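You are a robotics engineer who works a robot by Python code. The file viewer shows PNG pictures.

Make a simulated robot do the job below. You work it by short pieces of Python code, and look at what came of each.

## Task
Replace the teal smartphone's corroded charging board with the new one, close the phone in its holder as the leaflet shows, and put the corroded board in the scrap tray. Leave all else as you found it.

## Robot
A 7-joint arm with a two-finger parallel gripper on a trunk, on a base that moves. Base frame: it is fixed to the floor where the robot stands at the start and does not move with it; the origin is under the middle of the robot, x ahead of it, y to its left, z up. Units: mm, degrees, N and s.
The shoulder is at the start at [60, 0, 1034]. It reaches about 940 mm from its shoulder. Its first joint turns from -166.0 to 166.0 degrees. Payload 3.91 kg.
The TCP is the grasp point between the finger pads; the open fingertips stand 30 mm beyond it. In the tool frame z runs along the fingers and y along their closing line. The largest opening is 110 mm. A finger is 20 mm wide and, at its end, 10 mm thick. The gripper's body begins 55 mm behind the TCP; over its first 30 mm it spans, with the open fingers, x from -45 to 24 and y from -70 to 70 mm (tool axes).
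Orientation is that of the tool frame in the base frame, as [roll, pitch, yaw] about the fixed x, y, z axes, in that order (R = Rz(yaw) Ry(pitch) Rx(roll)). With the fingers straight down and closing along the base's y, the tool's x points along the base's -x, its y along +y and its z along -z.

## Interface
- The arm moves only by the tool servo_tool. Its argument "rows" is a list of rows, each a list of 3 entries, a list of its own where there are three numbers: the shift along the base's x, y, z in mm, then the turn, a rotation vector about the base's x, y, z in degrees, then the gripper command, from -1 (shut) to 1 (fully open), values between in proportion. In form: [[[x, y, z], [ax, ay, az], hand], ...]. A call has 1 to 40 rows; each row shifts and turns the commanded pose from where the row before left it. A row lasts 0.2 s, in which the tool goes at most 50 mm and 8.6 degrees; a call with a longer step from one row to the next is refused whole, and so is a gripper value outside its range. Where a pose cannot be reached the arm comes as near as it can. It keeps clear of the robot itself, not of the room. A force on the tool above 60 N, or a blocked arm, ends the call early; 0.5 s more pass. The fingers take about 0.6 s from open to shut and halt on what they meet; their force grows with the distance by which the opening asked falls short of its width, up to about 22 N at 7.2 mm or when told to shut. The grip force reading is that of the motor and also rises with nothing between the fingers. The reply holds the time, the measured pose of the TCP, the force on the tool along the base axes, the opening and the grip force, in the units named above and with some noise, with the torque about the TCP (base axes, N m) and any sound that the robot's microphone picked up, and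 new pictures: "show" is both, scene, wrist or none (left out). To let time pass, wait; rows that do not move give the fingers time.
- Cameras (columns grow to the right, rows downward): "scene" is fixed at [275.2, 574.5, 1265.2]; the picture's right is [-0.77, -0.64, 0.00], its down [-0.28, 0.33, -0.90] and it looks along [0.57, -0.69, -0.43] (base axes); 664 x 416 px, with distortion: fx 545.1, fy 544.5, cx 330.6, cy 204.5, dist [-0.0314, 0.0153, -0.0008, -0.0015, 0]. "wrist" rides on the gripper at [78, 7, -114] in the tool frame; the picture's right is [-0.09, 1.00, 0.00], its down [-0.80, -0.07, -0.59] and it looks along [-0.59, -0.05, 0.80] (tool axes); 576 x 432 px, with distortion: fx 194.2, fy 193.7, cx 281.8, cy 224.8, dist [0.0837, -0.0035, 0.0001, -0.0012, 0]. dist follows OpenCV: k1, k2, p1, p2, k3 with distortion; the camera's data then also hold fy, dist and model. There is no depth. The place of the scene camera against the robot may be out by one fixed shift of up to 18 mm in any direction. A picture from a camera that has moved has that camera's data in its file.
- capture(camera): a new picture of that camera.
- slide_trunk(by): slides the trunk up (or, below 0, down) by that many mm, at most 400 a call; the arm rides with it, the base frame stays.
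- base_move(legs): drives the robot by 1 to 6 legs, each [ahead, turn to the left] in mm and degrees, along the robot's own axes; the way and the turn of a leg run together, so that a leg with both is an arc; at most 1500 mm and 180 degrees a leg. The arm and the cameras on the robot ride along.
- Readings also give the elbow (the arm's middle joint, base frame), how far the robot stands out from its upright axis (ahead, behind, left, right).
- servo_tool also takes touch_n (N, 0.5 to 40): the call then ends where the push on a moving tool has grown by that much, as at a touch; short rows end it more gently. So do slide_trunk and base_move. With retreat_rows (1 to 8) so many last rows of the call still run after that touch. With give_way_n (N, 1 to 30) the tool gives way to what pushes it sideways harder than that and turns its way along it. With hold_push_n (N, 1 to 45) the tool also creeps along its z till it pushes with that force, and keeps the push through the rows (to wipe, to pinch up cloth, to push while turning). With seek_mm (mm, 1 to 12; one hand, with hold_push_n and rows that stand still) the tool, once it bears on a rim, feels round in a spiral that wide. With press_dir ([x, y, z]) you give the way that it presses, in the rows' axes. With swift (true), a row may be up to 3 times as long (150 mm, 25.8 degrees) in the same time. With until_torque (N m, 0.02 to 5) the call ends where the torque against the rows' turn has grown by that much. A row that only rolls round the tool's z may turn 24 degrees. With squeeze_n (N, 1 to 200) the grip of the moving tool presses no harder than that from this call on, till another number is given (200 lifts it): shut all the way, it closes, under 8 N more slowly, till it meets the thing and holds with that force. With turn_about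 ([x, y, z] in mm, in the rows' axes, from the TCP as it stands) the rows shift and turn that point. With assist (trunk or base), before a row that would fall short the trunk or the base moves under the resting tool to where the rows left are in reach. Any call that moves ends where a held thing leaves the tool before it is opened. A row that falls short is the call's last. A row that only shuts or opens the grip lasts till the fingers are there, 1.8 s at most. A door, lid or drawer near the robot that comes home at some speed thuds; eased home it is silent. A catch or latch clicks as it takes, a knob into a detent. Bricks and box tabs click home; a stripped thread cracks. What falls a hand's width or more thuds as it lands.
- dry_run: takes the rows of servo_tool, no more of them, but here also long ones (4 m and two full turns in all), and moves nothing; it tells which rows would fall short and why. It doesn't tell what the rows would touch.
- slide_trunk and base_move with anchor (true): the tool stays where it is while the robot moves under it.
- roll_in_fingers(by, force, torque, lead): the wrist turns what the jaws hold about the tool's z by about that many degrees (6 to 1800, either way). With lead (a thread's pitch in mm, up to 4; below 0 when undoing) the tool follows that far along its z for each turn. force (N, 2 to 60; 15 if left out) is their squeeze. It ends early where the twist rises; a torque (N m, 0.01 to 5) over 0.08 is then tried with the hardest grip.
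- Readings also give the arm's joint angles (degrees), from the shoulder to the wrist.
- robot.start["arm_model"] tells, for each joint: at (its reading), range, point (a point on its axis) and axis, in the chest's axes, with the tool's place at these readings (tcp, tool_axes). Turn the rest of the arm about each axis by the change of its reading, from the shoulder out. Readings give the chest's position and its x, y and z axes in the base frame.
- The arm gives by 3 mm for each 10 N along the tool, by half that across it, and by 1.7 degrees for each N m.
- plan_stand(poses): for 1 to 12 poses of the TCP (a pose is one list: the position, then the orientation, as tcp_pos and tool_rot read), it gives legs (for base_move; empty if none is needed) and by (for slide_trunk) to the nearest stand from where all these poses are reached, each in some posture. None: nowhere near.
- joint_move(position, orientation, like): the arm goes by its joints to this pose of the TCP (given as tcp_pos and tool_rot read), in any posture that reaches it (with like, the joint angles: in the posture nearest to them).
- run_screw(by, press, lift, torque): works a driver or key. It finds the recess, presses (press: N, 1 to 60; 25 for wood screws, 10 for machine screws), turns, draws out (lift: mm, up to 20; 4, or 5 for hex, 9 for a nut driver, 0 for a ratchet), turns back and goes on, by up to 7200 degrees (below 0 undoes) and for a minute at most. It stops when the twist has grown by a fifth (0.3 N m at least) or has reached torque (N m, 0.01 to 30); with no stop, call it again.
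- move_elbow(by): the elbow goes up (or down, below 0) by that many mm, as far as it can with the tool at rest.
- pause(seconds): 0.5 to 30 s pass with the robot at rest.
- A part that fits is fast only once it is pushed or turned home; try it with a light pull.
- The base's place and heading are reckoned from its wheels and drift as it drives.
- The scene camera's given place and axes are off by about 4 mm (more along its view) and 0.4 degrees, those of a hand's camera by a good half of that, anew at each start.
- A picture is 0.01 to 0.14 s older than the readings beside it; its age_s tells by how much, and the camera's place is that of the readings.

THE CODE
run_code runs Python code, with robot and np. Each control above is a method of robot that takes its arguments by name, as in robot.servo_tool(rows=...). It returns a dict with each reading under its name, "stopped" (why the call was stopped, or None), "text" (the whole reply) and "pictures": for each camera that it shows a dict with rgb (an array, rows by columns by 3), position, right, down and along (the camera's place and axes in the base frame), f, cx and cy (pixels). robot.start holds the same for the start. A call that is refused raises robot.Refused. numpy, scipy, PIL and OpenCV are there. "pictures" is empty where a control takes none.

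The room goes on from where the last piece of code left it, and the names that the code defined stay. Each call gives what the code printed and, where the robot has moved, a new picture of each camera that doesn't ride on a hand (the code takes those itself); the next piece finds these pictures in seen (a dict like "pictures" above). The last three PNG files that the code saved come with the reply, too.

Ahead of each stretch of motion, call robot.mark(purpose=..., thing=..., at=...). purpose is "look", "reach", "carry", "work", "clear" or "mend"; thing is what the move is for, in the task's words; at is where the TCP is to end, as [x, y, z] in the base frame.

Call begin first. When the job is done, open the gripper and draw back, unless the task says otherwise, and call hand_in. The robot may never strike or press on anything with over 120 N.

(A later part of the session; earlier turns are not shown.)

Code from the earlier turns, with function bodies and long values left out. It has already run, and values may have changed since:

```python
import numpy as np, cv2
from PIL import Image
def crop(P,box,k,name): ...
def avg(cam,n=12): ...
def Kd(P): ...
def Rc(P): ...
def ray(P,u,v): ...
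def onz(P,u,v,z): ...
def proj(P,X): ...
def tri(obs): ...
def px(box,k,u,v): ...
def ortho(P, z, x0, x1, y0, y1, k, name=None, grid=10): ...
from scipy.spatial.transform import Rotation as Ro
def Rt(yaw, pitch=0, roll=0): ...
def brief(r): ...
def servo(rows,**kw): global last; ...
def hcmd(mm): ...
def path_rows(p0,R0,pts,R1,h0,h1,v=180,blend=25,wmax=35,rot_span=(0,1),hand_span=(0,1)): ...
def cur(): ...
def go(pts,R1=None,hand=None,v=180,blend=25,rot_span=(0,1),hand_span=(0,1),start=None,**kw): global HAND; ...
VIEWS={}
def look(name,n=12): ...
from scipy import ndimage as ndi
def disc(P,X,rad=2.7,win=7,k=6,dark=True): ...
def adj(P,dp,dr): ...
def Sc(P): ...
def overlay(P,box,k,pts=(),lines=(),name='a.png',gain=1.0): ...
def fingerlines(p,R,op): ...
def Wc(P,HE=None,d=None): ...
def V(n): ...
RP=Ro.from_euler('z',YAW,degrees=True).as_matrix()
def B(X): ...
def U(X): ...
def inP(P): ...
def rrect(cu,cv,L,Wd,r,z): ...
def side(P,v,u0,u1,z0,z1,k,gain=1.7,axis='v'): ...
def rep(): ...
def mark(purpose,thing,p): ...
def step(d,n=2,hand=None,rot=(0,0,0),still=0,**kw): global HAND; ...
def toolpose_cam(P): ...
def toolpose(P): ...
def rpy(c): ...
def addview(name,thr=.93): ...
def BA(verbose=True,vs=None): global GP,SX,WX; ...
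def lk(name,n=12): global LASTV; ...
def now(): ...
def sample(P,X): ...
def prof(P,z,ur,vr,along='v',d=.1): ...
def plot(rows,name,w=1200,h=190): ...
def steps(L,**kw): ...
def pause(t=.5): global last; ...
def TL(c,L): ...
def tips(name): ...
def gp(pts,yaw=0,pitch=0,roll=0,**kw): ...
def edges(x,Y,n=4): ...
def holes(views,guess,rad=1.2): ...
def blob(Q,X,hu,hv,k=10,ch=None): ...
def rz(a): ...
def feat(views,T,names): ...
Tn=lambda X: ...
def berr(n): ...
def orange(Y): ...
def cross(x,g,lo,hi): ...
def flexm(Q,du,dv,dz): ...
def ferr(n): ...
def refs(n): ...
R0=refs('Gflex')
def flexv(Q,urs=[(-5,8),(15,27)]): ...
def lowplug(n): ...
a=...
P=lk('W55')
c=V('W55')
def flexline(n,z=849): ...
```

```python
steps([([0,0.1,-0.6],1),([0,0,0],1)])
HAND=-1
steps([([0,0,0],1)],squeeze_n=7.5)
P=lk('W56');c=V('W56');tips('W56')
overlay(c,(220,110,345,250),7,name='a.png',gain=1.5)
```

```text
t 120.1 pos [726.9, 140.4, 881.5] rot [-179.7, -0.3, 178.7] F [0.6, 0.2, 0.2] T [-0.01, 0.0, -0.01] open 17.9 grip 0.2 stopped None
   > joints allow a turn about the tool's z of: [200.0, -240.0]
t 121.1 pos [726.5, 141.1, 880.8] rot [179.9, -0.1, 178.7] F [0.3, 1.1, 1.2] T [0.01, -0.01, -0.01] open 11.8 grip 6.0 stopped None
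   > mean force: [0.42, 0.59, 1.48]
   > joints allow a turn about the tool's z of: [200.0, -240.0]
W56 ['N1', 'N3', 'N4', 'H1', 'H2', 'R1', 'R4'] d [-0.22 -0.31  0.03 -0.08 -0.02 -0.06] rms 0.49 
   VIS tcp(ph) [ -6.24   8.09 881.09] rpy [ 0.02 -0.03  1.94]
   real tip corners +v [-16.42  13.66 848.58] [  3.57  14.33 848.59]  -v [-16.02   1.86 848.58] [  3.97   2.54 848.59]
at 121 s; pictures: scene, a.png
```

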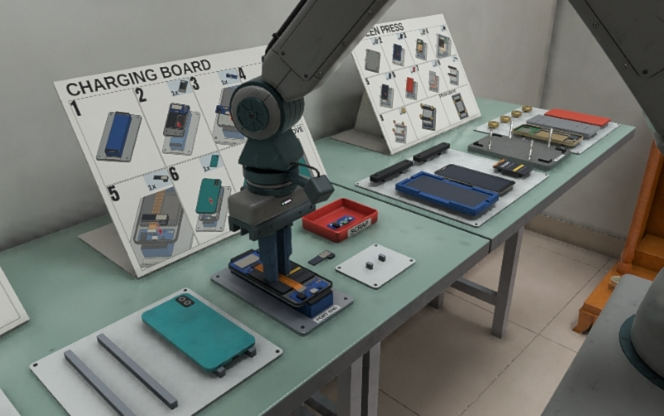

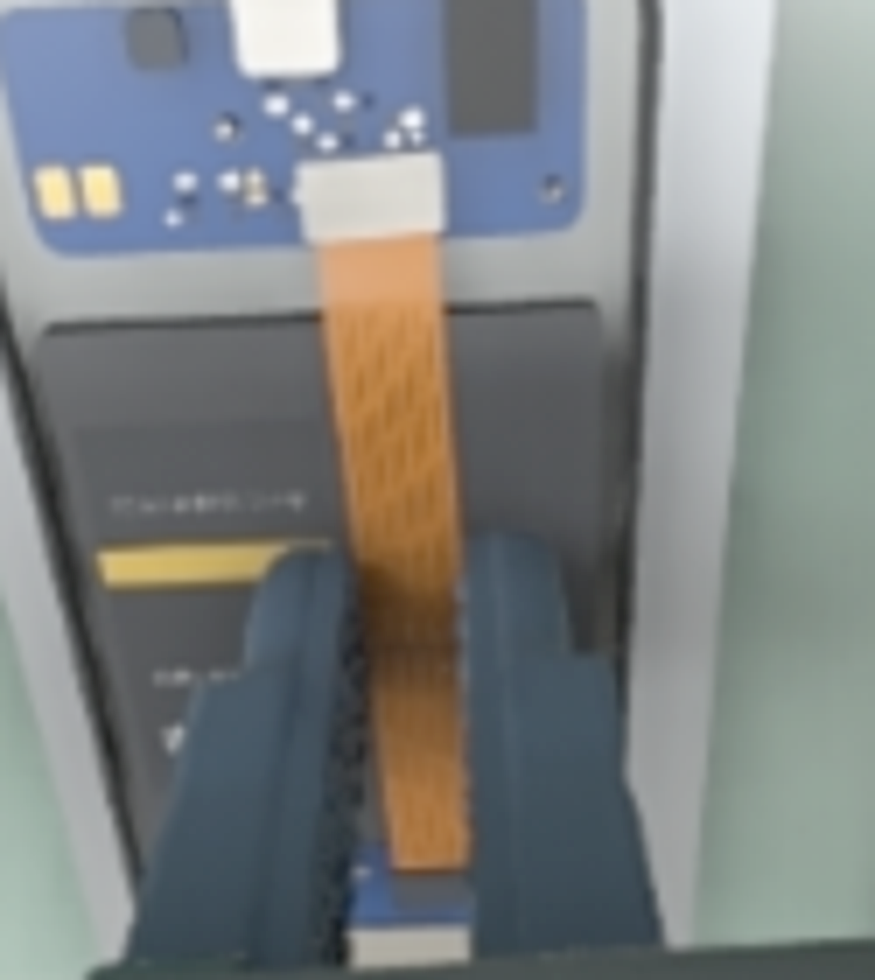

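```python
steps([([0,0,0],1)],squeeze_n=12)
steps([([0,0,5],6),([0,0,0],1)])
P=lk('W57');c=V('W57');tips('W57');flexline('W57',849+U(c['p'])[2]-881.1)
print(flexv(Sc(P['S']),[(-38,-28),(20,29)]),flexv(Sc(VIEWS['W56']['S']),[(-38,-28),(20,29)]))
overlay(c,(220,110,345,250),7,name='a.png',gain=1.5)
```

```text
t 121.8 pos [726.5, 141.1, 880.8] rot [179.9, -0.1, 178.6] F [0.0, -0.4, 0.5] T [0.0, 0.02, 0.0] open 11.4 grip 9.8 stopped None
   > mean force: [0.15, 0.59, 0.28]
   > joints allow a turn about the tool's z of: [200.0, -240.0]
t 122.7 pos [725.7, 140.1, 882.5] rot [180.0, -0.1, 178.5] F [0.3, -0.3, 0.5] T [-0.01, -0.01, 0.03] open 1.5 grip 0.1 stopped stopped in row 4: the held thing left the tool; the commanded pose is now the measured one
   > joints allow a turn about the tool's z of: [200.0, -240.0]
   > stopped in row 4: the held thing left the tool; the commanded pose is now the measured one
W57 ['N1', 'N3', 'N4', 'H1', 'H2', 'R1', 'R4'] d [ 0.33 -0.54 -0.23 -0.03 -0.07  0.01] rms 0.53 
   VIS tcp(ph) [ -6.16   8.29 882.13] rpy [ 0.02 -0.03  1.78]
   real tip corners +v [-16.16   8.74 849.62] [  3.83   9.37 849.63]  -v [-16.11   7.24 849.62] [  3.88   7.87 849.63]
   ribbon centre v [7.14 7.31 7.52 4.94 4.09 3.48] yaw -3.54  v at low plug 8.64, middle 5.88, top plug 3.14
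[ 7.49 10.02 34.54] [ 7.48 11.76 34.8 ]
at 123 s; pictures: scene, a.png
```

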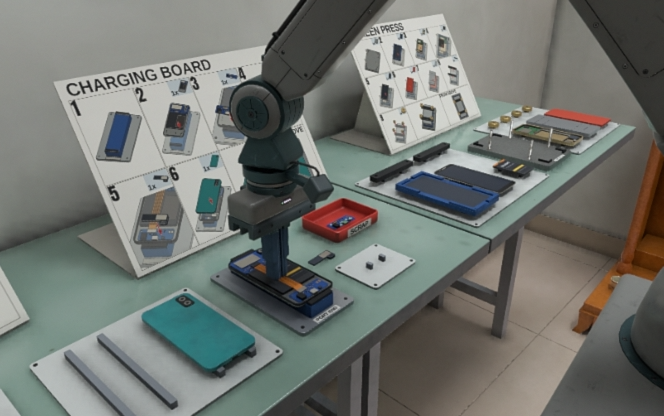

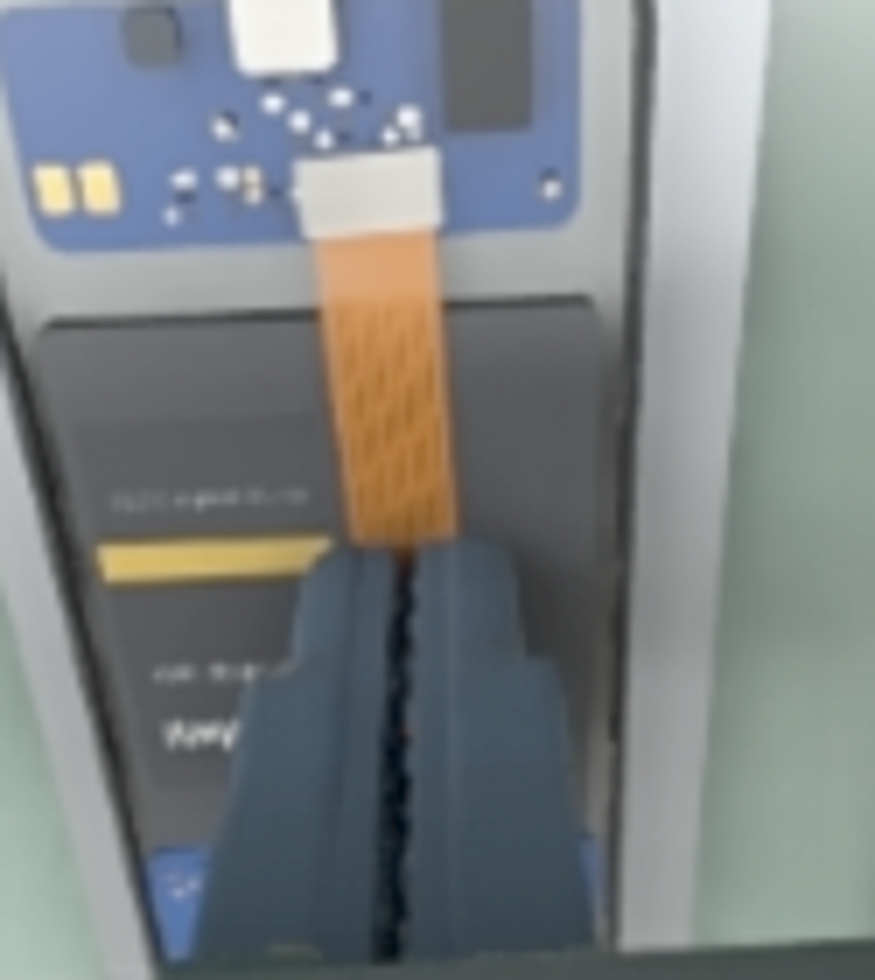

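```python
mark('mend','flex cable',[41,9.35,881.2])
gp([[-6.2,8.3,890],[41,9.35,890],[41,9.35,885.5]],yaw=1.7,pitch=.1,roll=.1,v=60,blend=5,hand=hcmd(20),hand_span=(.2,1),squeeze_n=200)
steps([([0,0,-2],1),([0,0,-4.8],8)],touch_n=1.5)
P=lk('W58');c=V('W58');tips('W58');flexline('W58')
overlay(c,(235,165,335,250),9,name='a.png',gain=1.6)
```

```text
t 124.8 pos [772.3, 139.2, 886.6] rot [180.0, -0.1, 178.5] F [0.1, -0.3, -0.2] T [-0.02, -0.01, -0.02] open 20.2 grip 0.0 stopped None
   > joints allow a turn about the tool's z of: [200.0, -230.0]
t 126.9 pos [774.8, 138.1, 880.7] rot [180.0, -0.1, 178.5] F [-0.3, 0.1, 0.3] T [-0.02, -0.02, 0.01] open 20.2 grip 0.2 stopped stopped in row 8: the force on the tool changed by as much as was asked; the commanded pose now lies on the row's line, as far along as the tool got
   > joints allow a turn about the tool's z of: [200.0, -230.0]
   > stopped in row 8: the force on the tool changed by as much as was asked; the commanded pose now lies on the row's line, as far along as the tool got
W58 ['N3', 'R3'] d [-0.68  0.12  0.24  0.    0.01 -0.  ] rms 0.39 
   VIS tcp(ph) [ 41.65   9.07 880.88] rpy [0.05 0.06 1.81]
   real tip corners +v [ 31.3   18.87 848.4 ] [ 51.29  19.51 848.38]  -v [ 31.94  -1.32 848.38] [ 51.93  -0.68 848.36]
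   ribbon centre v [7.1  7.3  7.49 8.47 8.76 8.98] yaw 1.65  v at low plug 6.67, middle 7.95, top plug 9.23
at 127 s; pictures: scene, a.png
```

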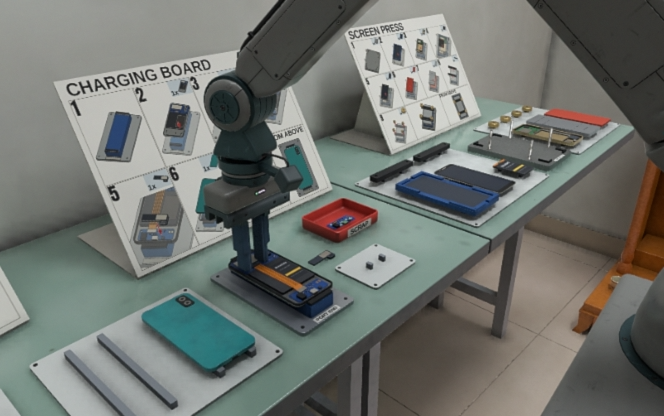

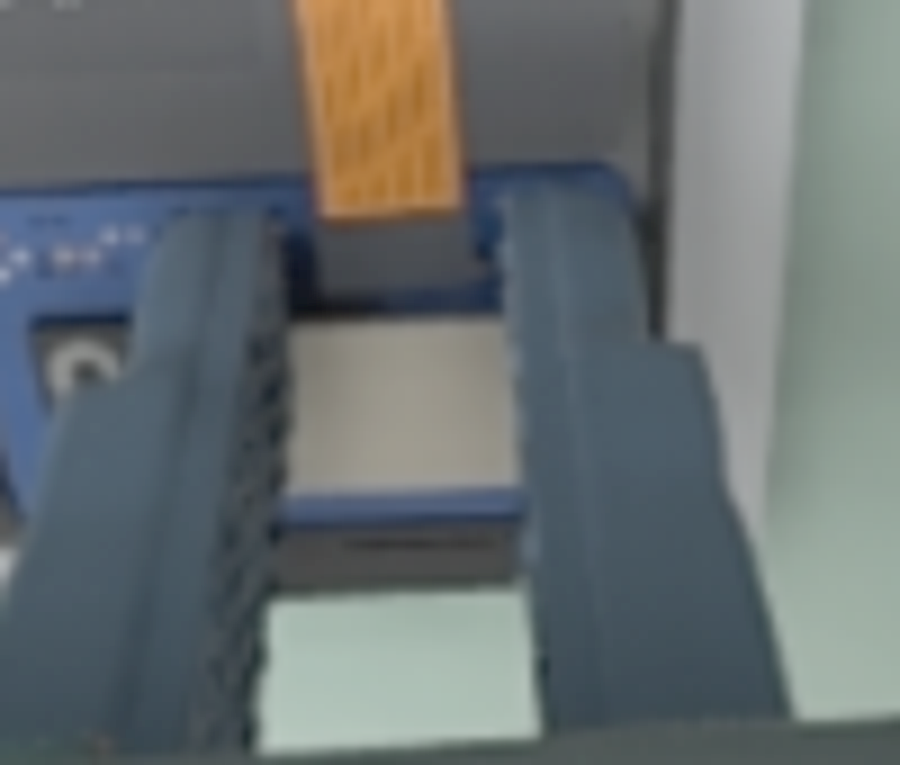

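```python
HAND=-1
steps([([0,0,0],1)])
steps([([0,0,5.5],6),([0,0,0],1)])
P=lk('W59');c=V('W59');dz=U(c['p'])[2]-880.9;y,vm=flexline('W59',849+dz);print(flexm(c,0,0,dz)-[8.06,8.02,7.99,-47.56,34.32],flexm(Sc(P['S']),0,0,dz)-[8.1,8.12,8.16,-47.74,34.24],(refs('W59')-R0).ravel())
```

```text
t 127.5 pos [774.9, 138.5, 880.7] rot [180.0, -0.1, 178.5] F [0.0, 0.4, 0.6] T [0.02, -0.01, 0.03] open 13.3 grip 21.9 stopped None
   > mean force: [-0.07, 0.25, 0.37]
   > joints allow a turn about the tool's z of: [200.0, -230.0]
t 129.0 pos [772.9, 139.7, 885.4] rot [180.0, -0.1, 178.5] F [-0.4, -0.1, 0.2] T [-0.02, 0.01, 0.01] open 13.3 grip 22.3 stopped None
   > joints allow a turn about the tool's z of: [200.0, -230.0]
   > heard: pop
W59 ['N3', 'R3'] d [-0.24 -0.23  0.44 -0.02  0.01  0.03] rms 0.34 
   VIS tcp(ph) [ 41.09   9.82 886.2 ] rpy [-0.01  0.01  1.78]
   ribbon centre v [7.44 7.63 7.84 8.81 9.07 9.4 ] yaw 1.68  v at low plug 6.99, middle 8.30, top plug 9.60
[-0.48  0.4   1.1  -0.69 -0.74] [-0.75  0.38  1.59  0.12 -0.69] [-0.02 -0.26 -0.03  0.01  0.02  0.01]
at 129 s; pictures: scene
```

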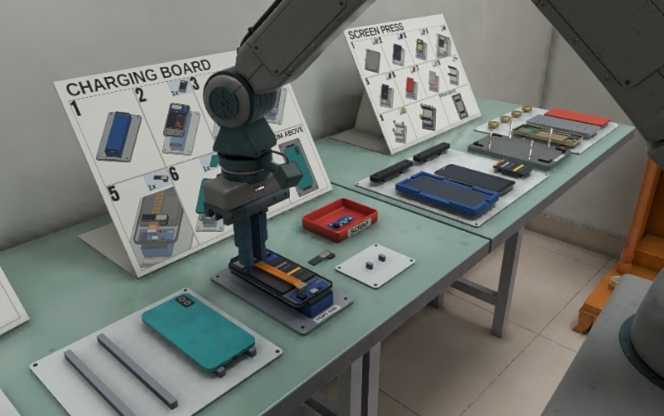

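```python
steps([([1.3,-1.65,-2.2],3,(0,1.05,-1.9)),([0,0,-4],7)],touch_n=1.5)
P=lk('W60');c=V('W60');tips('W60');y,vm=flexline('W60',850.2);print(flexm(c,0,0,1)-[8.06,8.02,7.99,-47.56,34.32],flexm(Sc(P['S']),0,0,1)-[8.1,8.12,8.16,-47.74,34.24],(refs('W60')-R0).ravel())
```

```text
t 131.3 pos [775.1, 136.1, 880.8] rot [179.6, -1.1, 176.5] F [0.6, -0.3, 0.4] T [-0.02, -0.01, -0.01] open 13.3 grip 21.8 stopped stopped in row 9: the force on the tool changed by as much as was asked; the commanded pose now lies on the row's line, as far along as the tool got
   > joints allow a turn about the tool's z of: [200.0, -230.0]
   > stopped in row 9: the force on the tool changed by as much as was asked; the commanded pose now lies on the row's line, as far along as the tool got
W60 ['N3', 'R3'] d [-0.5   0.35 -0.02  0.01  0.   -0.01] rms 0.33 
   VIS tcp(ph) [ 42.62   7.29 881.15] rpy [ 0.44  1.1  -0.22]
   real tip corners +v [ 32.03  14.23 848.91] [ 52.02  14.15 848.52]  -v [ 31.97   0.93 848.8 ] [ 51.97   0.85 848.42]
   ribbon centre v [7.83 7.79 7.78 7.5  7.52 7.6 ] yaw -0.28  v at low plug 7.90, middle 7.68, top plug 7.47
[-0.26 -0.37 -0.47  0.11 -0.15] [-1.4  -0.84 -0.31  1.32 -0.47] [-0.02 -0.23 -0.04 -0.14 -0.   -0.16]
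at 131 s; pictures: scene
```

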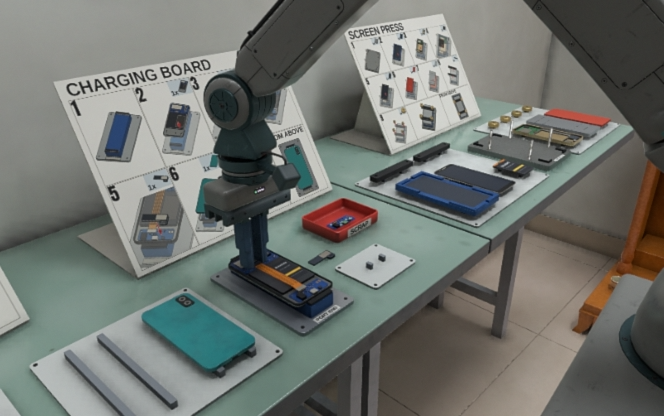

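```python
steps([([0,0,0],1)],squeeze_n=2)
HAND=hcmd(19);steps([([0,0,0],1)])
P=lk('W61');y,vm=flexline('W61',850.2)
mark('mend','flex cable',[-6.8,8,881.5])
gp([[42.6,7.4,891],[-6.8,8,891],[-6.8,8,886]],pitch=.2,roll=0,yaw=0,v=70,blend=5,hand=-1,hand_span=(.5,1),squeeze_n=200)
def lowline(n,z=850.5):
    us=[];vs=[]
    for ur in[(-46,-42),(-40,-35),(-35,-30),(-30,-25),(-25,-20)]:
        x,Y=prof(V(n),z,ur,(-1.5,17.5));g=orange(Y);cs=cross(x,g,-3,np.median(g[60:120]));us.append(np.mean(ur));vs.append((cs[0]+cs[-1])/2)
    k=np.polyfit(us,vs,1);print('   ribbon centre v',np.array(vs),'yaw %.2f  v at low plug %.2f, middle %.2f'%(np.degrees(k[0]),*np.polyval(k,[-51.4,-6.8])));return np.degrees(k[0])
P=lk('W62');c=V('W62');tips('W62');lowline('W62');lowplug('W62')
overlay(c,(220,110,345,220),9,name='a.png',gain=1.5)
```

```text
t 131.8 pos [775.4, 136.3, 880.8] rot [180.0, -1.4, 176.5] F [0.1, 0.3, -0.2] T [-0.01, 0.05, -0.03] open 13.7 grip 3.2 stopped None
   > mean force: [-0.05, 0.23, 0.67]
   > joints allow a turn about the tool's z of: [200.0, -230.0]
t 132.4 pos [775.4, 136.5, 880.8] rot [180.0, -1.4, 176.5] F [-0.8, 0.8, 0.3] T [0.01, -0.03, 0.01] open 18.7 grip 0.1 stopped None
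   > mean force: [-0.29, -0.2, 0.26]
   > joints allow a turn about the tool's z of: [200.0, -230.0]
W61 ['N3', 'R3'] d [-0.07 -0.5   0.13  0.01 -0.01 -0.07] rms 0.43 
   VIS tcp(ph) [ 42.84   7.68 881.19] rpy [ 0.06  1.38 -0.23]
   ribbon centre v [8.43 8.3  8.19 7.46 7.29 7.3 ] yaw -1.08  v at low plug 8.71, middle 7.87, top plug 7.04
t 134.2 pos [724.6, 140.5, 885.3] rot [-179.8, 0.0, 177.1] F [0.1, 0.6, 0.4] T [0.03, 0.01, -0.02] open 0.0 grip 17.6 stopped None
   > joints allow a turn about the tool's z of: [200.0, -240.0]
W62 ['N1', 'N3', 'N4', 'H1', 'H2', 'R1', 'R4'] d [ 0.38 -0.69  0.49  0.04 -0.06 -0.12] rms 0.66 
   VIS tcp(ph) [ -7.48   6.95 886.05] rpy [-0.02 -0.11  0.27]
   real tip corners +v [-17.41   6.89 853.53] [  2.59   6.98 853.57]  -v [-17.41   6.89 853.53] [  2.59   6.98 853.57]
   ribbon centre v [8.76 8.55 8.48 8.26 8.23] yaw -1.45  v at low plug 8.93, middle 7.80
   low end: v err 0.29  height 2.16  u err 0.04
at 134 s; pictures: scene, a.png
```

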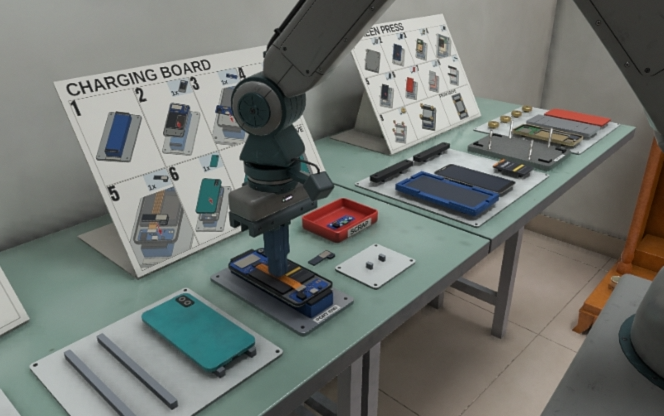

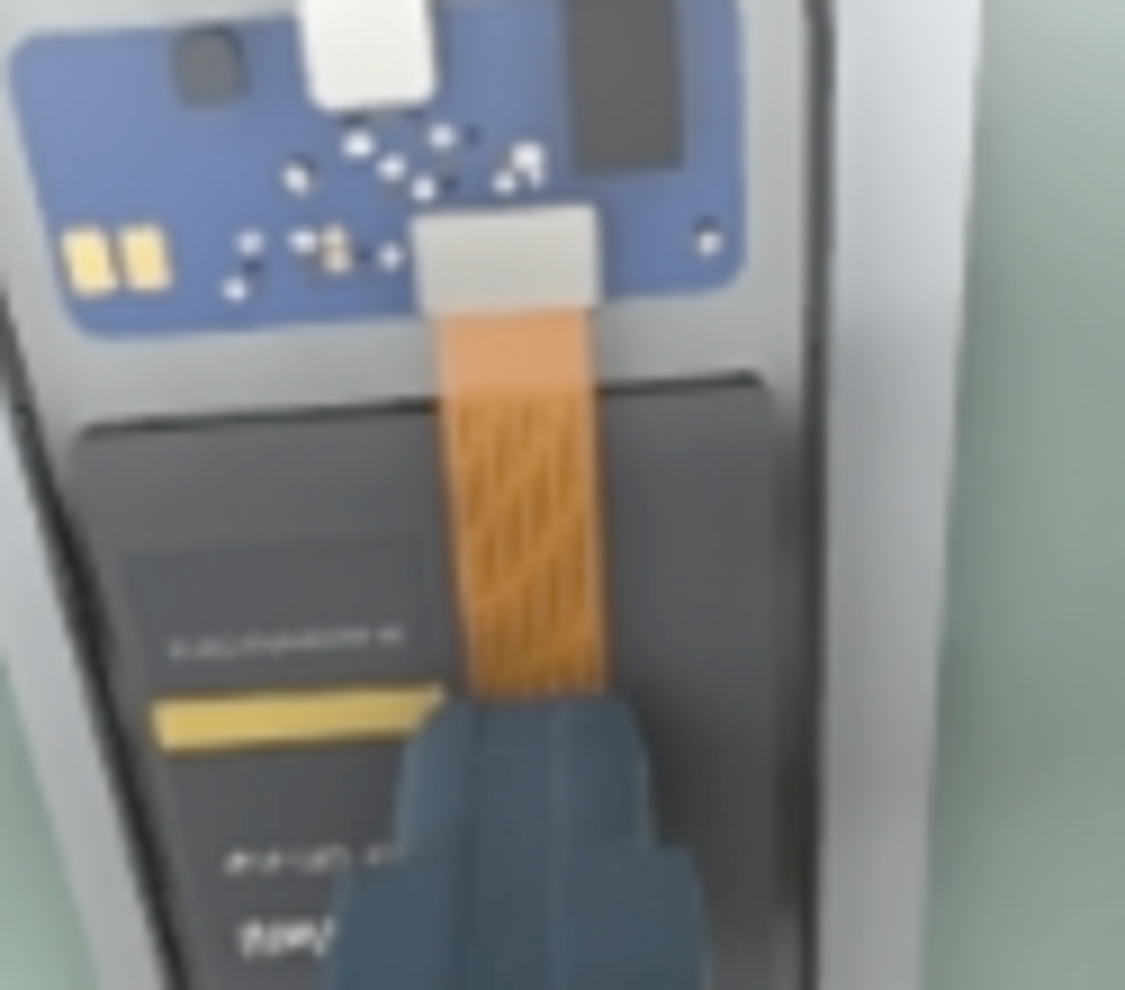

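```python
steps([([0.4,0.6,-1.8],2),([0,0,-3.0],10)],touch_n=1.0)
P=lk('W63');c=V('W63');tips('W63');lowline('W63',850.2);lowplug('W63')
```

```text
t 136.6 pos [725.0, 140.4, 882.3] rot [-179.8, 0.0, 177.1] F [1.0, -1.1, 0.0] T [0.0, -0.02, 0.0] open 0.0 grip 17.0 stopped stopped in row 10: the force on the tool changed by as much as was asked; the commanded pose now lies on the row's line, as far along as the tool got
   > joints allow a turn about the tool's z of: [200.0, -240.0]
   > stopped in row 10: the force on the tool changed by as much as was asked; the commanded pose now lies on the row's line, as far along as the tool got
W63 ['N1', 'N3', 'N4', 'H1', 'H2', 'R1', 'R4'] d [-0.55  0.36  0.04  0.09 -0.02 -0.06] rms 0.59 
   VIS tcp(ph) [ -7.11   8.32 882.67] rpy [-0.01 -0.12  0.25]
   real tip corners +v [-17.04   8.27 850.15] [  2.96   8.36 850.19]  -v [-17.04   8.27 850.15] [  2.96   8.36 850.19]
   ribbon centre v [8.82 8.58 8.47 8.48 8.39] yaw -1.04  v at low plug 8.89, middle 8.08
   low end: v err 0.37  height 1.03  u err -0.06
at 137 s; pictures: scene
```

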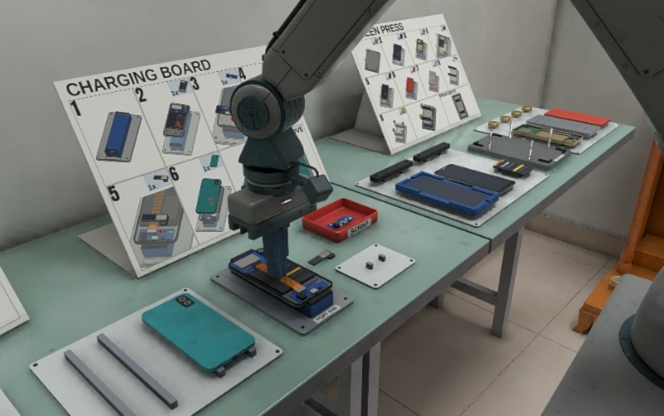

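```python
steps([([0,0,-0.3],3,(0,0,1.1)),([0,0,0],2)])
P=lk('W64');c=V('W64');tips('W64');lowline('W64',850.2);lowplug('W64')
overlay(c,(220,110,345,220),9,name='a.png',gain=1.5)
```

```text
t 137.6 pos [725.1, 140.6, 882.3] rot [-179.9, 0.0, 177.7] F [0.3, -0.2, -0.4] T [-0.02, 0.01, 0.0] open 0.0 grip 17.1 stopped None
   > mean force: [-0.27, -0.36, -0.02]
   > joints allow a turn about the tool's z of: [200.0, -240.0]
W64 ['N1', 'N3', 'N4', 'H1', 'H2', 'R1', 'R4'] d [-0.36 -0.73  0.14 -0.03  0.01 -0.05] rms 0.72 
   VIS tcp(ph) [ -7.05   8.48 882.66] rpy [-0.03 -0.09  0.98]
   real tip corners +v [-17.     8.29 850.14] [  3.     8.63 850.18]  -v [-17.     8.29 850.14] [  3.     8.63 850.18]
   ribbon centre v [8.49 8.34 8.29 8.36 8.34] yaw -0.32  v at low plug 8.47, middle 8.22
   low end: v err 0.20  height 1.08  u err -0.01
at 138 s; pictures: scene, a.png
```

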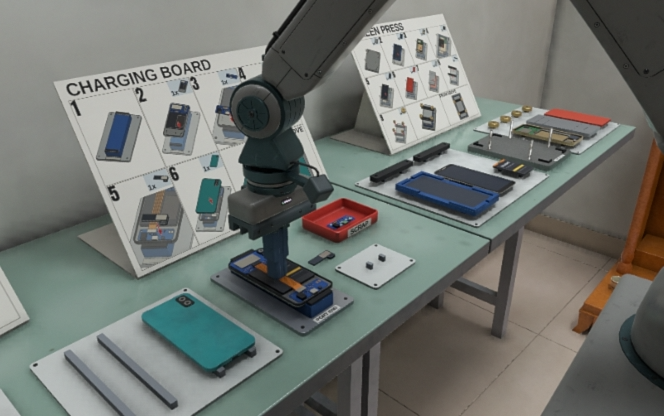

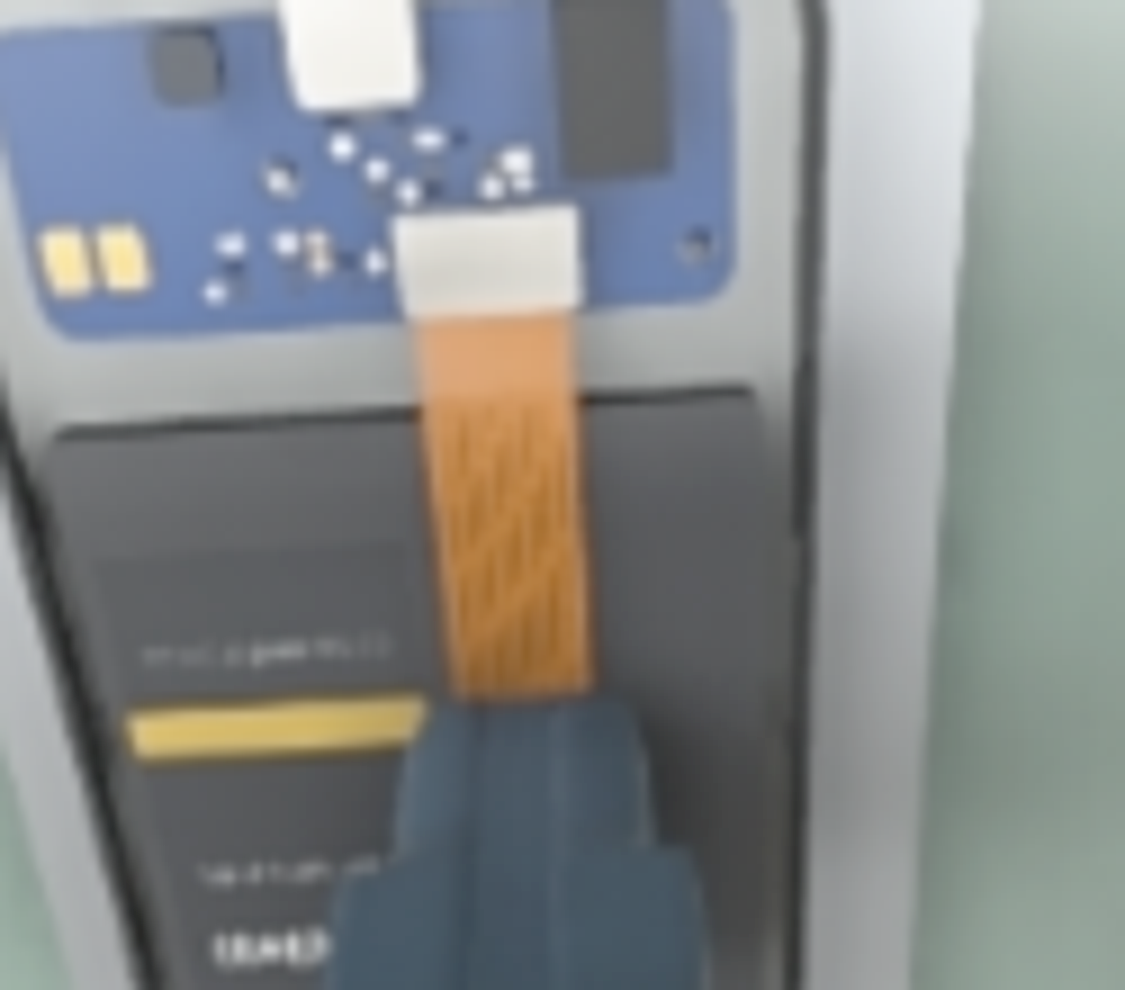

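```python
mark('work','flex cable',[-7,8.3,881.5])
steps([([0,0,-4.2],7),([0,0,0],2)])
P=lk('W65');c=V('W65');tips('W65');lowline('W65',849);lowplug('W65')
overlay(c,(220,110,345,220),9,name='a.png',gain=1.5)
# parked speaker: heights of its two ends from the views on either side
for nm,vr in(('thin end',(-86,-73)),('label +v',(-106,-96)),('label -v',(-124,-114))):
    print(nm,[(n,edges(*prof(V(n),821.7,(13,20),vr),2)) for n in('W20','Pspk','W22','W60','W30')])
for nm,vr in(('thin',(-86,-82)),('label a',(-106,-103)),('label b',(-117,-114))):
    print(nm,[(n,edges(*prof(V(n),821.7,(6,26),vr,'u'),2)) for n in('W20','Pspk','W22','W30')])
```

```text
t 139.5 pos [725.3, 141.0, 881.5] rot [-179.9, 0.1, 177.7] F [-0.1, -0.7, 7.3] T [0.01, 0.02, 0.03] open 0.0 grip 17.3 stopped None
   > mean force: [-0.34, -0.82, 7.74]
   > joints allow a turn about the tool's z of: [200.0, -240.0]
   > heard: snap
W65 ['N1', 'N3', 'N4', 'H1', 'H2', 'R1', 'R4'] d [-0.77 -0.62 -0.2   0.06 -0.04 -0.02] rms 0.71 
   VIS tcp(ph) [ -7.03   8.64 881.48] rpy [-0.02 -0.19  1.  ]
   real tip corners +v [-16.93   8.45 848.94] [  3.07   8.8  849.01]  -v [-16.93   8.45 848.94] [  3.07   8.8  849.01]
   ribbon centre v [8.36 8.14 8.12 8.13 8.11] yaw -0.57  v at low plug 8.36, middle 7.91
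   low end: v err 0.06  height -0.02  u err 0.00
thin end [('W20', [-79.2, -78.1]), ('Pspk', [-79.0, -74.9]), ('W22', [-78.1, -76.7]), ('W60', [-78.1, -76.6]), ('W30', [-81.6, -80.3])]
label +v [('W20', [-102.9, -101.3]), ('Pspk', [-102.6, -101.0]), ('W22', [-100.9, -99.0]), ('W60', [-100.9, -99.0]), ('W30', [-101.3, -99.9])]
label -v [('W20', [-121.1, -119.2]), ('Pspk', [-120.8, -119.0]), ('W22', [-121.5, -119.8]), ('W60', [-121.3, -119.5]), ('W30', [-122.5, -118.4])]
thin [('W20', [8.1, 22.9]), ('Pspk', [7.3, 21.7]), ('W22', [8.2, 22.7]), ('W30', [8.8, 22.6])]
label a [('W20', [10.7, 21.8]), ('Pspk', [10.6, 21.7]), ('W22', [11.0, 21.6]), ('W30', [10.9, 21.6])]
label b [('W20', [10.9, 21.6]), ('Pspk', [11.4, 22.1]), ('W22', [11.2, 21.8]), ('W30', [11.0, 21.9])]
at 140 s; pictures: scene, a.png
```

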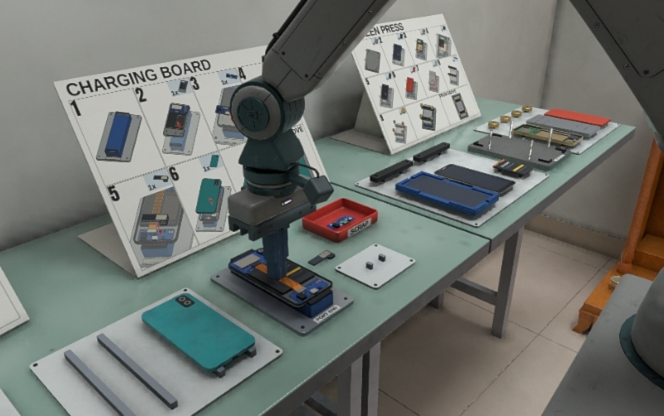

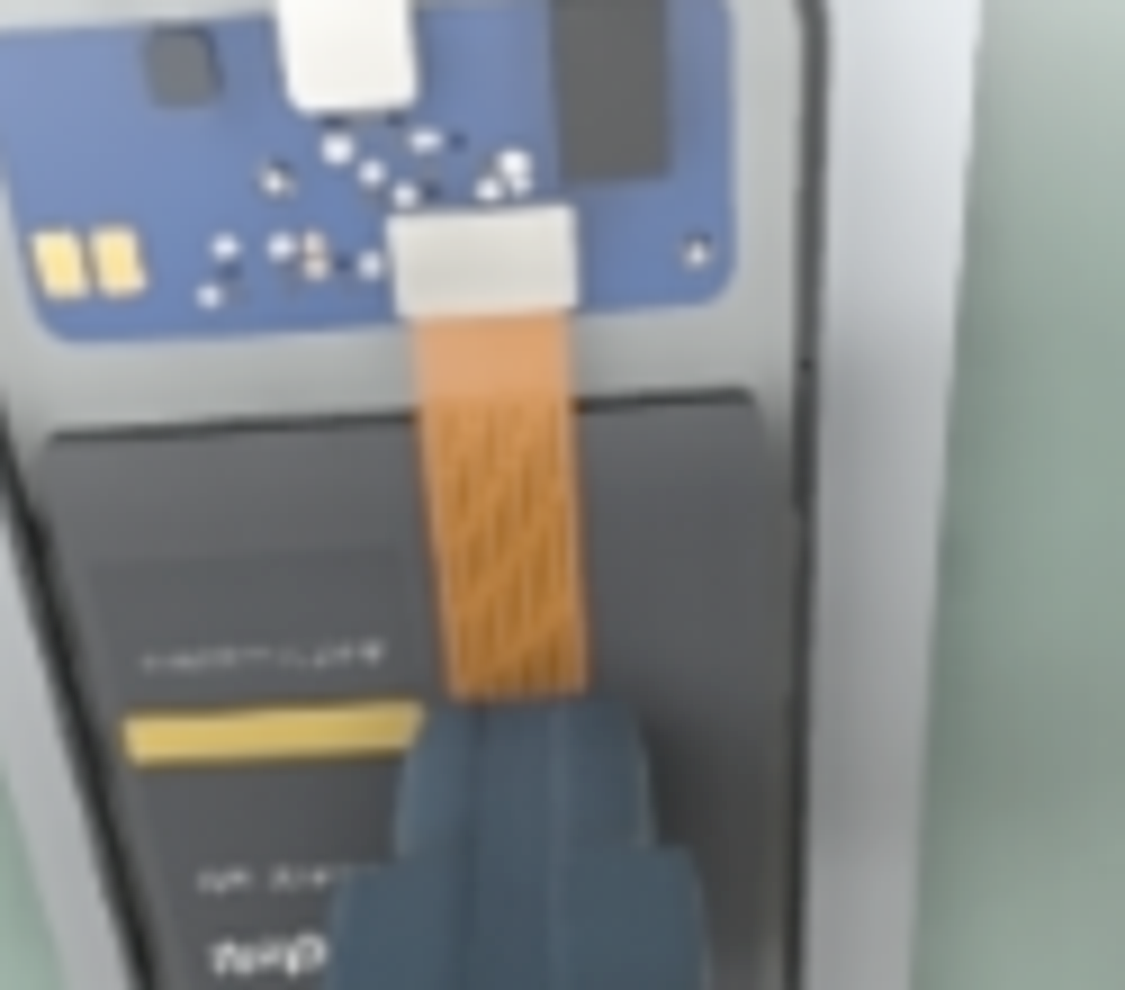

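```python
def gR(pts,Rph,**kw): return go([B(p) for p in pts],Ro.from_matrix(RP@Rph),start=now(),**kw)
def rx(a): return Ro.from_euler('x',a,degrees=True).as_matrix()
Rg=rx(-2.5)@inP(V('W20'))['R']
mark('reach','speaker module',[21.9,-98.1,852.6])
p0,R0_=now();p0=p0-[0,0,2.6]   # the commanded pose lies below the measured one while it presses
go([B(p) for p in [[-7,8.6,903],[21.9,-98.1,903],[21.9,-98.1,861]]],Ro.from_matrix(RP@Rg),start=(p0,R0_),v=110,blend=20,hand=hcmd(46),hand_span=(.2,1),rot_span=(.15,.9))
P=lk('W66');c=V('W66');tips('W66')
crop(P,(0,0,576,432),2,'a.png')
print(flexm(Sc(P['S']),0,0,0)-[8.1,8.12,8.16,-47.74,34.24],flexm(c,0,0,0)-flexm(V('W19'),0,0,0))
```

```text
t 142.4 pos [749.8, 31.5, 859.8] rot [-177.4, 6.2, 177.6] F [-0.8, 0.0, -0.2] T [0.01, 0.0, 0.02] open 46.5 grip 0.1 stopped None
   > joints allow a turn about the tool's z of: [220.0, -230.0]
W66 ['N3', 'N4', 'R3'] d [-1.28  0.04 -0.22 -0.    0.01 -0.01] rms 0.64 
   VIS tcp(ph) [ 22.17 -99.17 859.97] rpy [-2.6  -6.3   0.86]
   real tip corners +v [ 15.59 -77.52 825.55] [ 35.46 -77.22 827.75]  -v [  16.05 -123.97  827.65] [  35.93 -123.67  829.85]
[ 0.09  0.01 -0.16 -0.15  0.17] [ 0.31  0.09 -0.1   0.09 -0.01]
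at 142 s; pictures: scene, a.png
```

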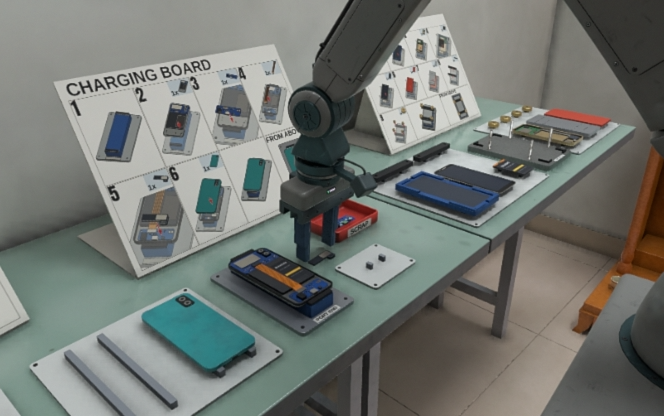

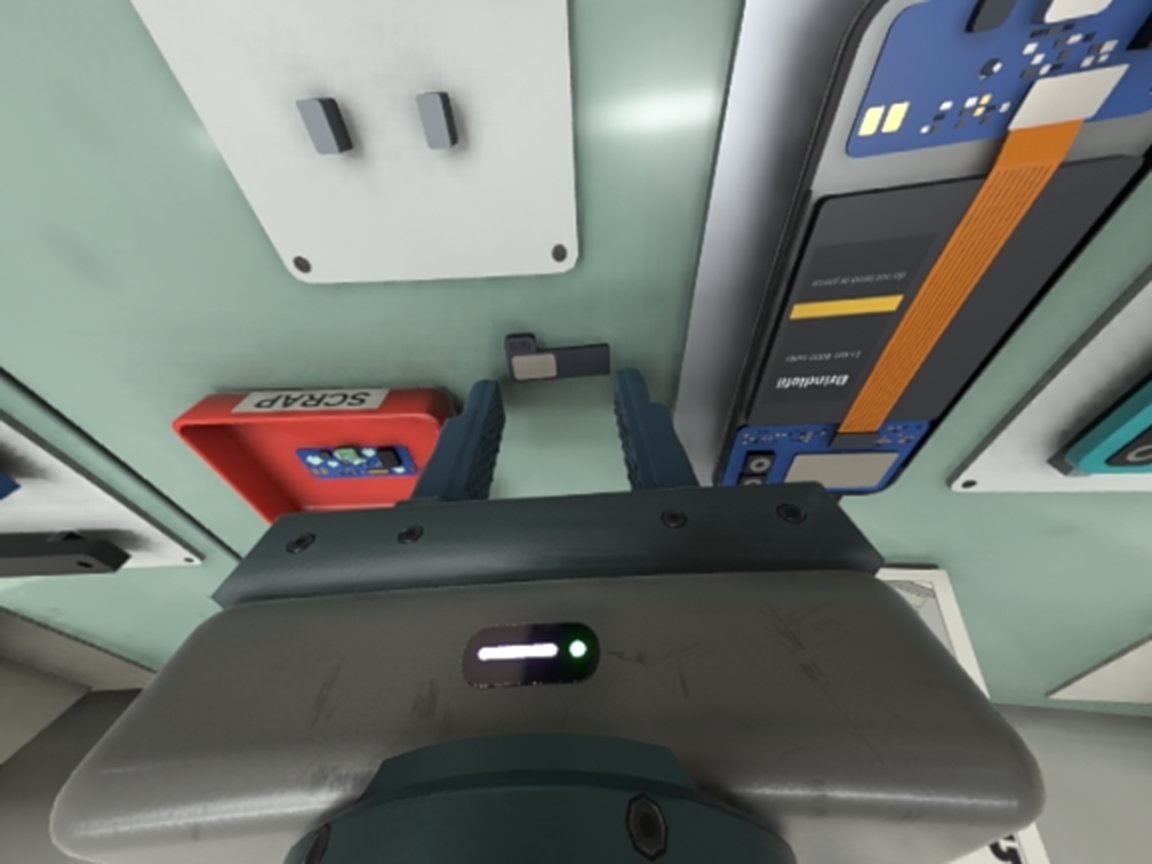

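```python
steps([([0,0.8,-5],3,(0,-.25,-.3)),([0,0,-4],8)],touch_n=1.5)
P=lk('W67');c=V('W67');tips('W67')
Image.fromarray(np.vstack([overlay(V(n),(240,162,320,205),12,name=None,gain=1.8) for n in('W20','W67')])).save('a.png')
```

```text
t 144.9 pos [748.5, 33.4, 851.9] rot [-177.0, 6.7, 177.1] F [0.2, -1.2, 1.3] T [0.0, -0.01, 0.0] open 46.3 grip 0.1 stopped stopped in row 10: the force on the tool changed by as much as was asked; the commanded pose now lies on the row's line, as far along as the tool got
   > joints allow a turn about the tool's z of: [220.0, -230.0]
   > stopped in row 10: the force on the tool changed by as much as was asked; the commanded pose now lies on the row's line, as far along as the tool got
W67 ['N3', 'N4', 'R3'] d [-0.23  0.31  0.07  0.05 -0.02  0.03] rms 0.32 
   VIS tcp(ph) [ 21.93 -97.27 852.54] rpy [-2.93 -6.7   0.4 ]
   real tip corners +v [ 15.77 -75.85 817.96] [ 35.63 -75.71 820.3 ]  -v [  15.81 -122.09  820.31] [  35.68 -121.95  822.65]
at 145 s; pictures: scene, a.png
```

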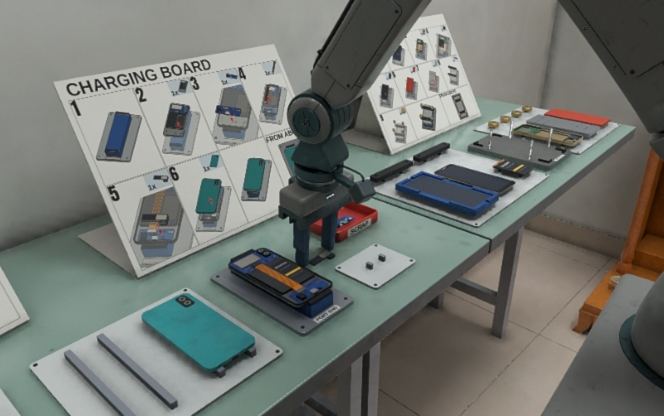

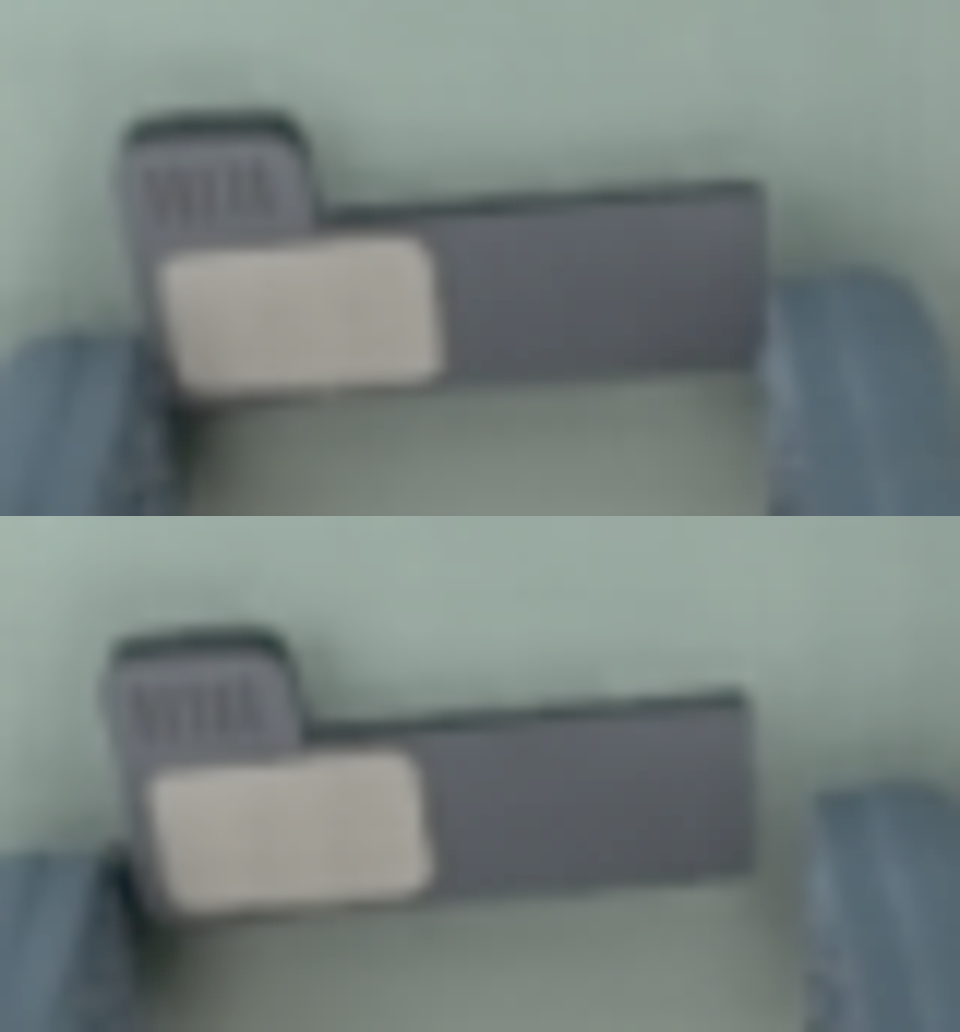

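```python
HAND=-1
steps([([0,0,0],1)],squeeze_n=6)
steps([([0,0,0],1)],squeeze_n=200)
P=lk('Gspk2');c=V('Gspk2');tips('Gspk2')
Image.fromarray(np.vstack([overlay(V(n),(240,162,320,205),12,name=None,gain=1.8) for n in('W20','Gspk2')])).save('a.png')
def asif(n,ref):
    Q=dict(V(ref));Q['rgb']=VIEWS[n]['rgb'];return Q
def sub_edges(x,Y,n=2):
    g=np.abs(np.gradient(ndi.gaussian_filter1d(Y.mean(1),3)));from scipy.signal import find_peaks
    pk,_=find_peaks(g);pk=sorted(pk[np.argsort(-g[pk])[:n]]);return np.array([x[i]+(x[1]-x[0])*.5*(g[i-1]-g[i+1])/(g[i-1]-2*g[i]+g[i+1]) for i in pk])
def spk(n):
    Q=asif(n,'Gspk')
    return np.r_[sub_edges(*prof(Q,850.1,(-58,-51),(-13,-6)),1),[sub_edges(*prof(Q,850.1,(-66,-44),vr,'u')).mean() for vr in((1,10),(-18,-11),(-25.5,-18.5))]]
for n in('Gspk','W20','W67','Gspk2'):print(n,spk(n))
```

```text
t 145.7 pos [748.5, 33.6, 851.9] rot [-177.0, 6.7, 177.1] F [1.6, -0.4, 0.6] T [-0.03, 0.0, 0.01] open 41.6 grip 6.8 stopped None
   > mean force: [0.13, 0.29, 0.15]
   > joints allow a turn about the tool's z of: [220.0, -230.0]
t 146.2 pos [748.5, 33.7, 851.9] rot [-177.0, 6.6, 177.1] F [-0.2, 0.3, 0.2] T [-0.01, -0.01, -0.01] open 40.9 grip 21.6 stopped None
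   > mean force: [-0.22, -0.42, 0.51]
   > joints allow a turn about the tool's z of: [220.0, -230.0]
Gspk2 ['N3', 'N4', 'R3'] d [-0.2   0.3   0.05  0.06 -0.01  0.04] rms 0.42 
   VIS tcp(ph) [ 21.94 -96.98 852.53] rpy [-2.93 -6.61  0.41]
   real tip corners +v [ 15.73 -78.25 818.1 ] [ 35.6  -78.11 820.41]  -v [  15.79 -119.1   820.18] [  35.65 -118.96  822.48]
Gspk [ -9.78 -62.5  -54.95 -54.93]
W20 [ -9.77 -55.63 -55.06 -54.98]
W67 [-10.55 -56.08 -55.2  -54.98]
Gspk2 [ -9.8  -55.94 -55.18 -55.06]
at 146 s; pictures: scene, a.png
```

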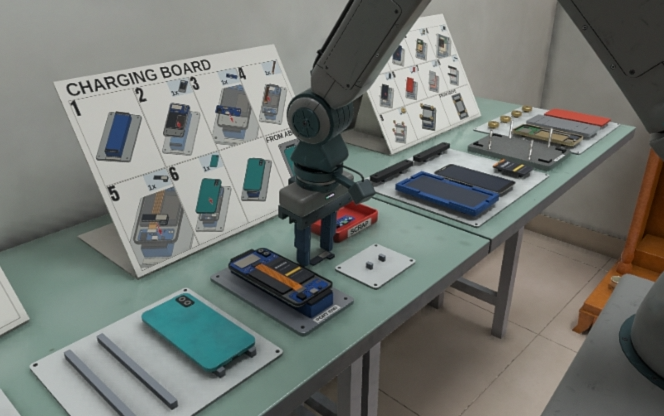

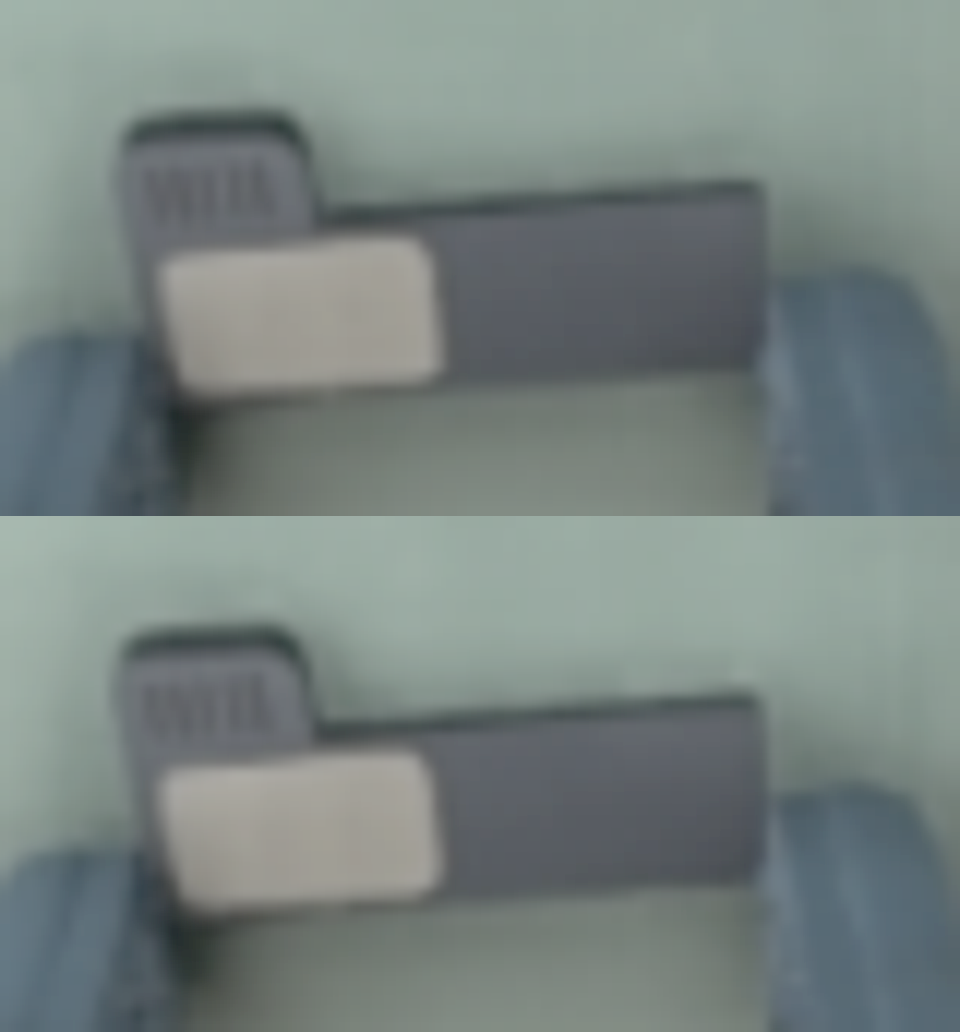

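```python
Rs=rz(-.2)@rx(1.0)@inP(V('Gspk'))['R'];TS=np.array([-49.15,-8.67,881.55])
SP=[Rs.T@(np.array(q)-TS) for q in[(-55,12.2,850),(-55,-8.3,850),(-55,-28.8,850)]]
def serr(n):
    c=inP(V(n));e=np.array([c['p']+c['R']@q-(TS+Rs@q) for q in SP]);print('   speaker offset: thin',e[0],'mid',e[1],'thick',e[2],' in hand',spk(n));return e[1]
mark('carry','speaker module',TS)
gR([[21.9,-97,901],[TS[0],TS[1],901],TS+[0,0,5.5]],Rs,v=110,blend=14,rot_span=(.15,.85))
P=lk('W68');c=V('W68');tips('W68');serr('W68')
overlay(c,(225,150,345,250),10,name='a.png',gain=1.8)
```

```text
t 149.1 pos [681.3, 125.2, 886.5] rot [179.2, 6.6, 176.7] F [-0.5, -0.3, 0.3] T [0.0, 0.0, -0.04] open 40.9 grip 21.6 stopped None
   > joints allow a turn about the tool's z of: [210.0, -250.0]
W68 ['N1', 'N2', 'N3', 'N4', 'H1', 'H2', 'R1'] d [ 0.08 -0.35 -0.47 -0.01 -0.07 -0.01] rms 0.58 
   VIS tcp(ph) [-50.38  -9.61 886.62] rpy [ 0.82 -6.74 -0.04]
   real tip corners +v [-56.52  11.31 853.47] [-36.66  11.29 855.81]  -v [-56.48 -29.59 852.88] [-36.61 -29.6  855.23]
   speaker offset: thin [-1.22 -0.88  5.11] mid [-1.22 -0.88  5.07] thick [-1.22 -0.88  5.03]  in hand [ -9.79 -63.76 -55.06 -55.  ]
at 149 s; pictures: scene, a.png
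```

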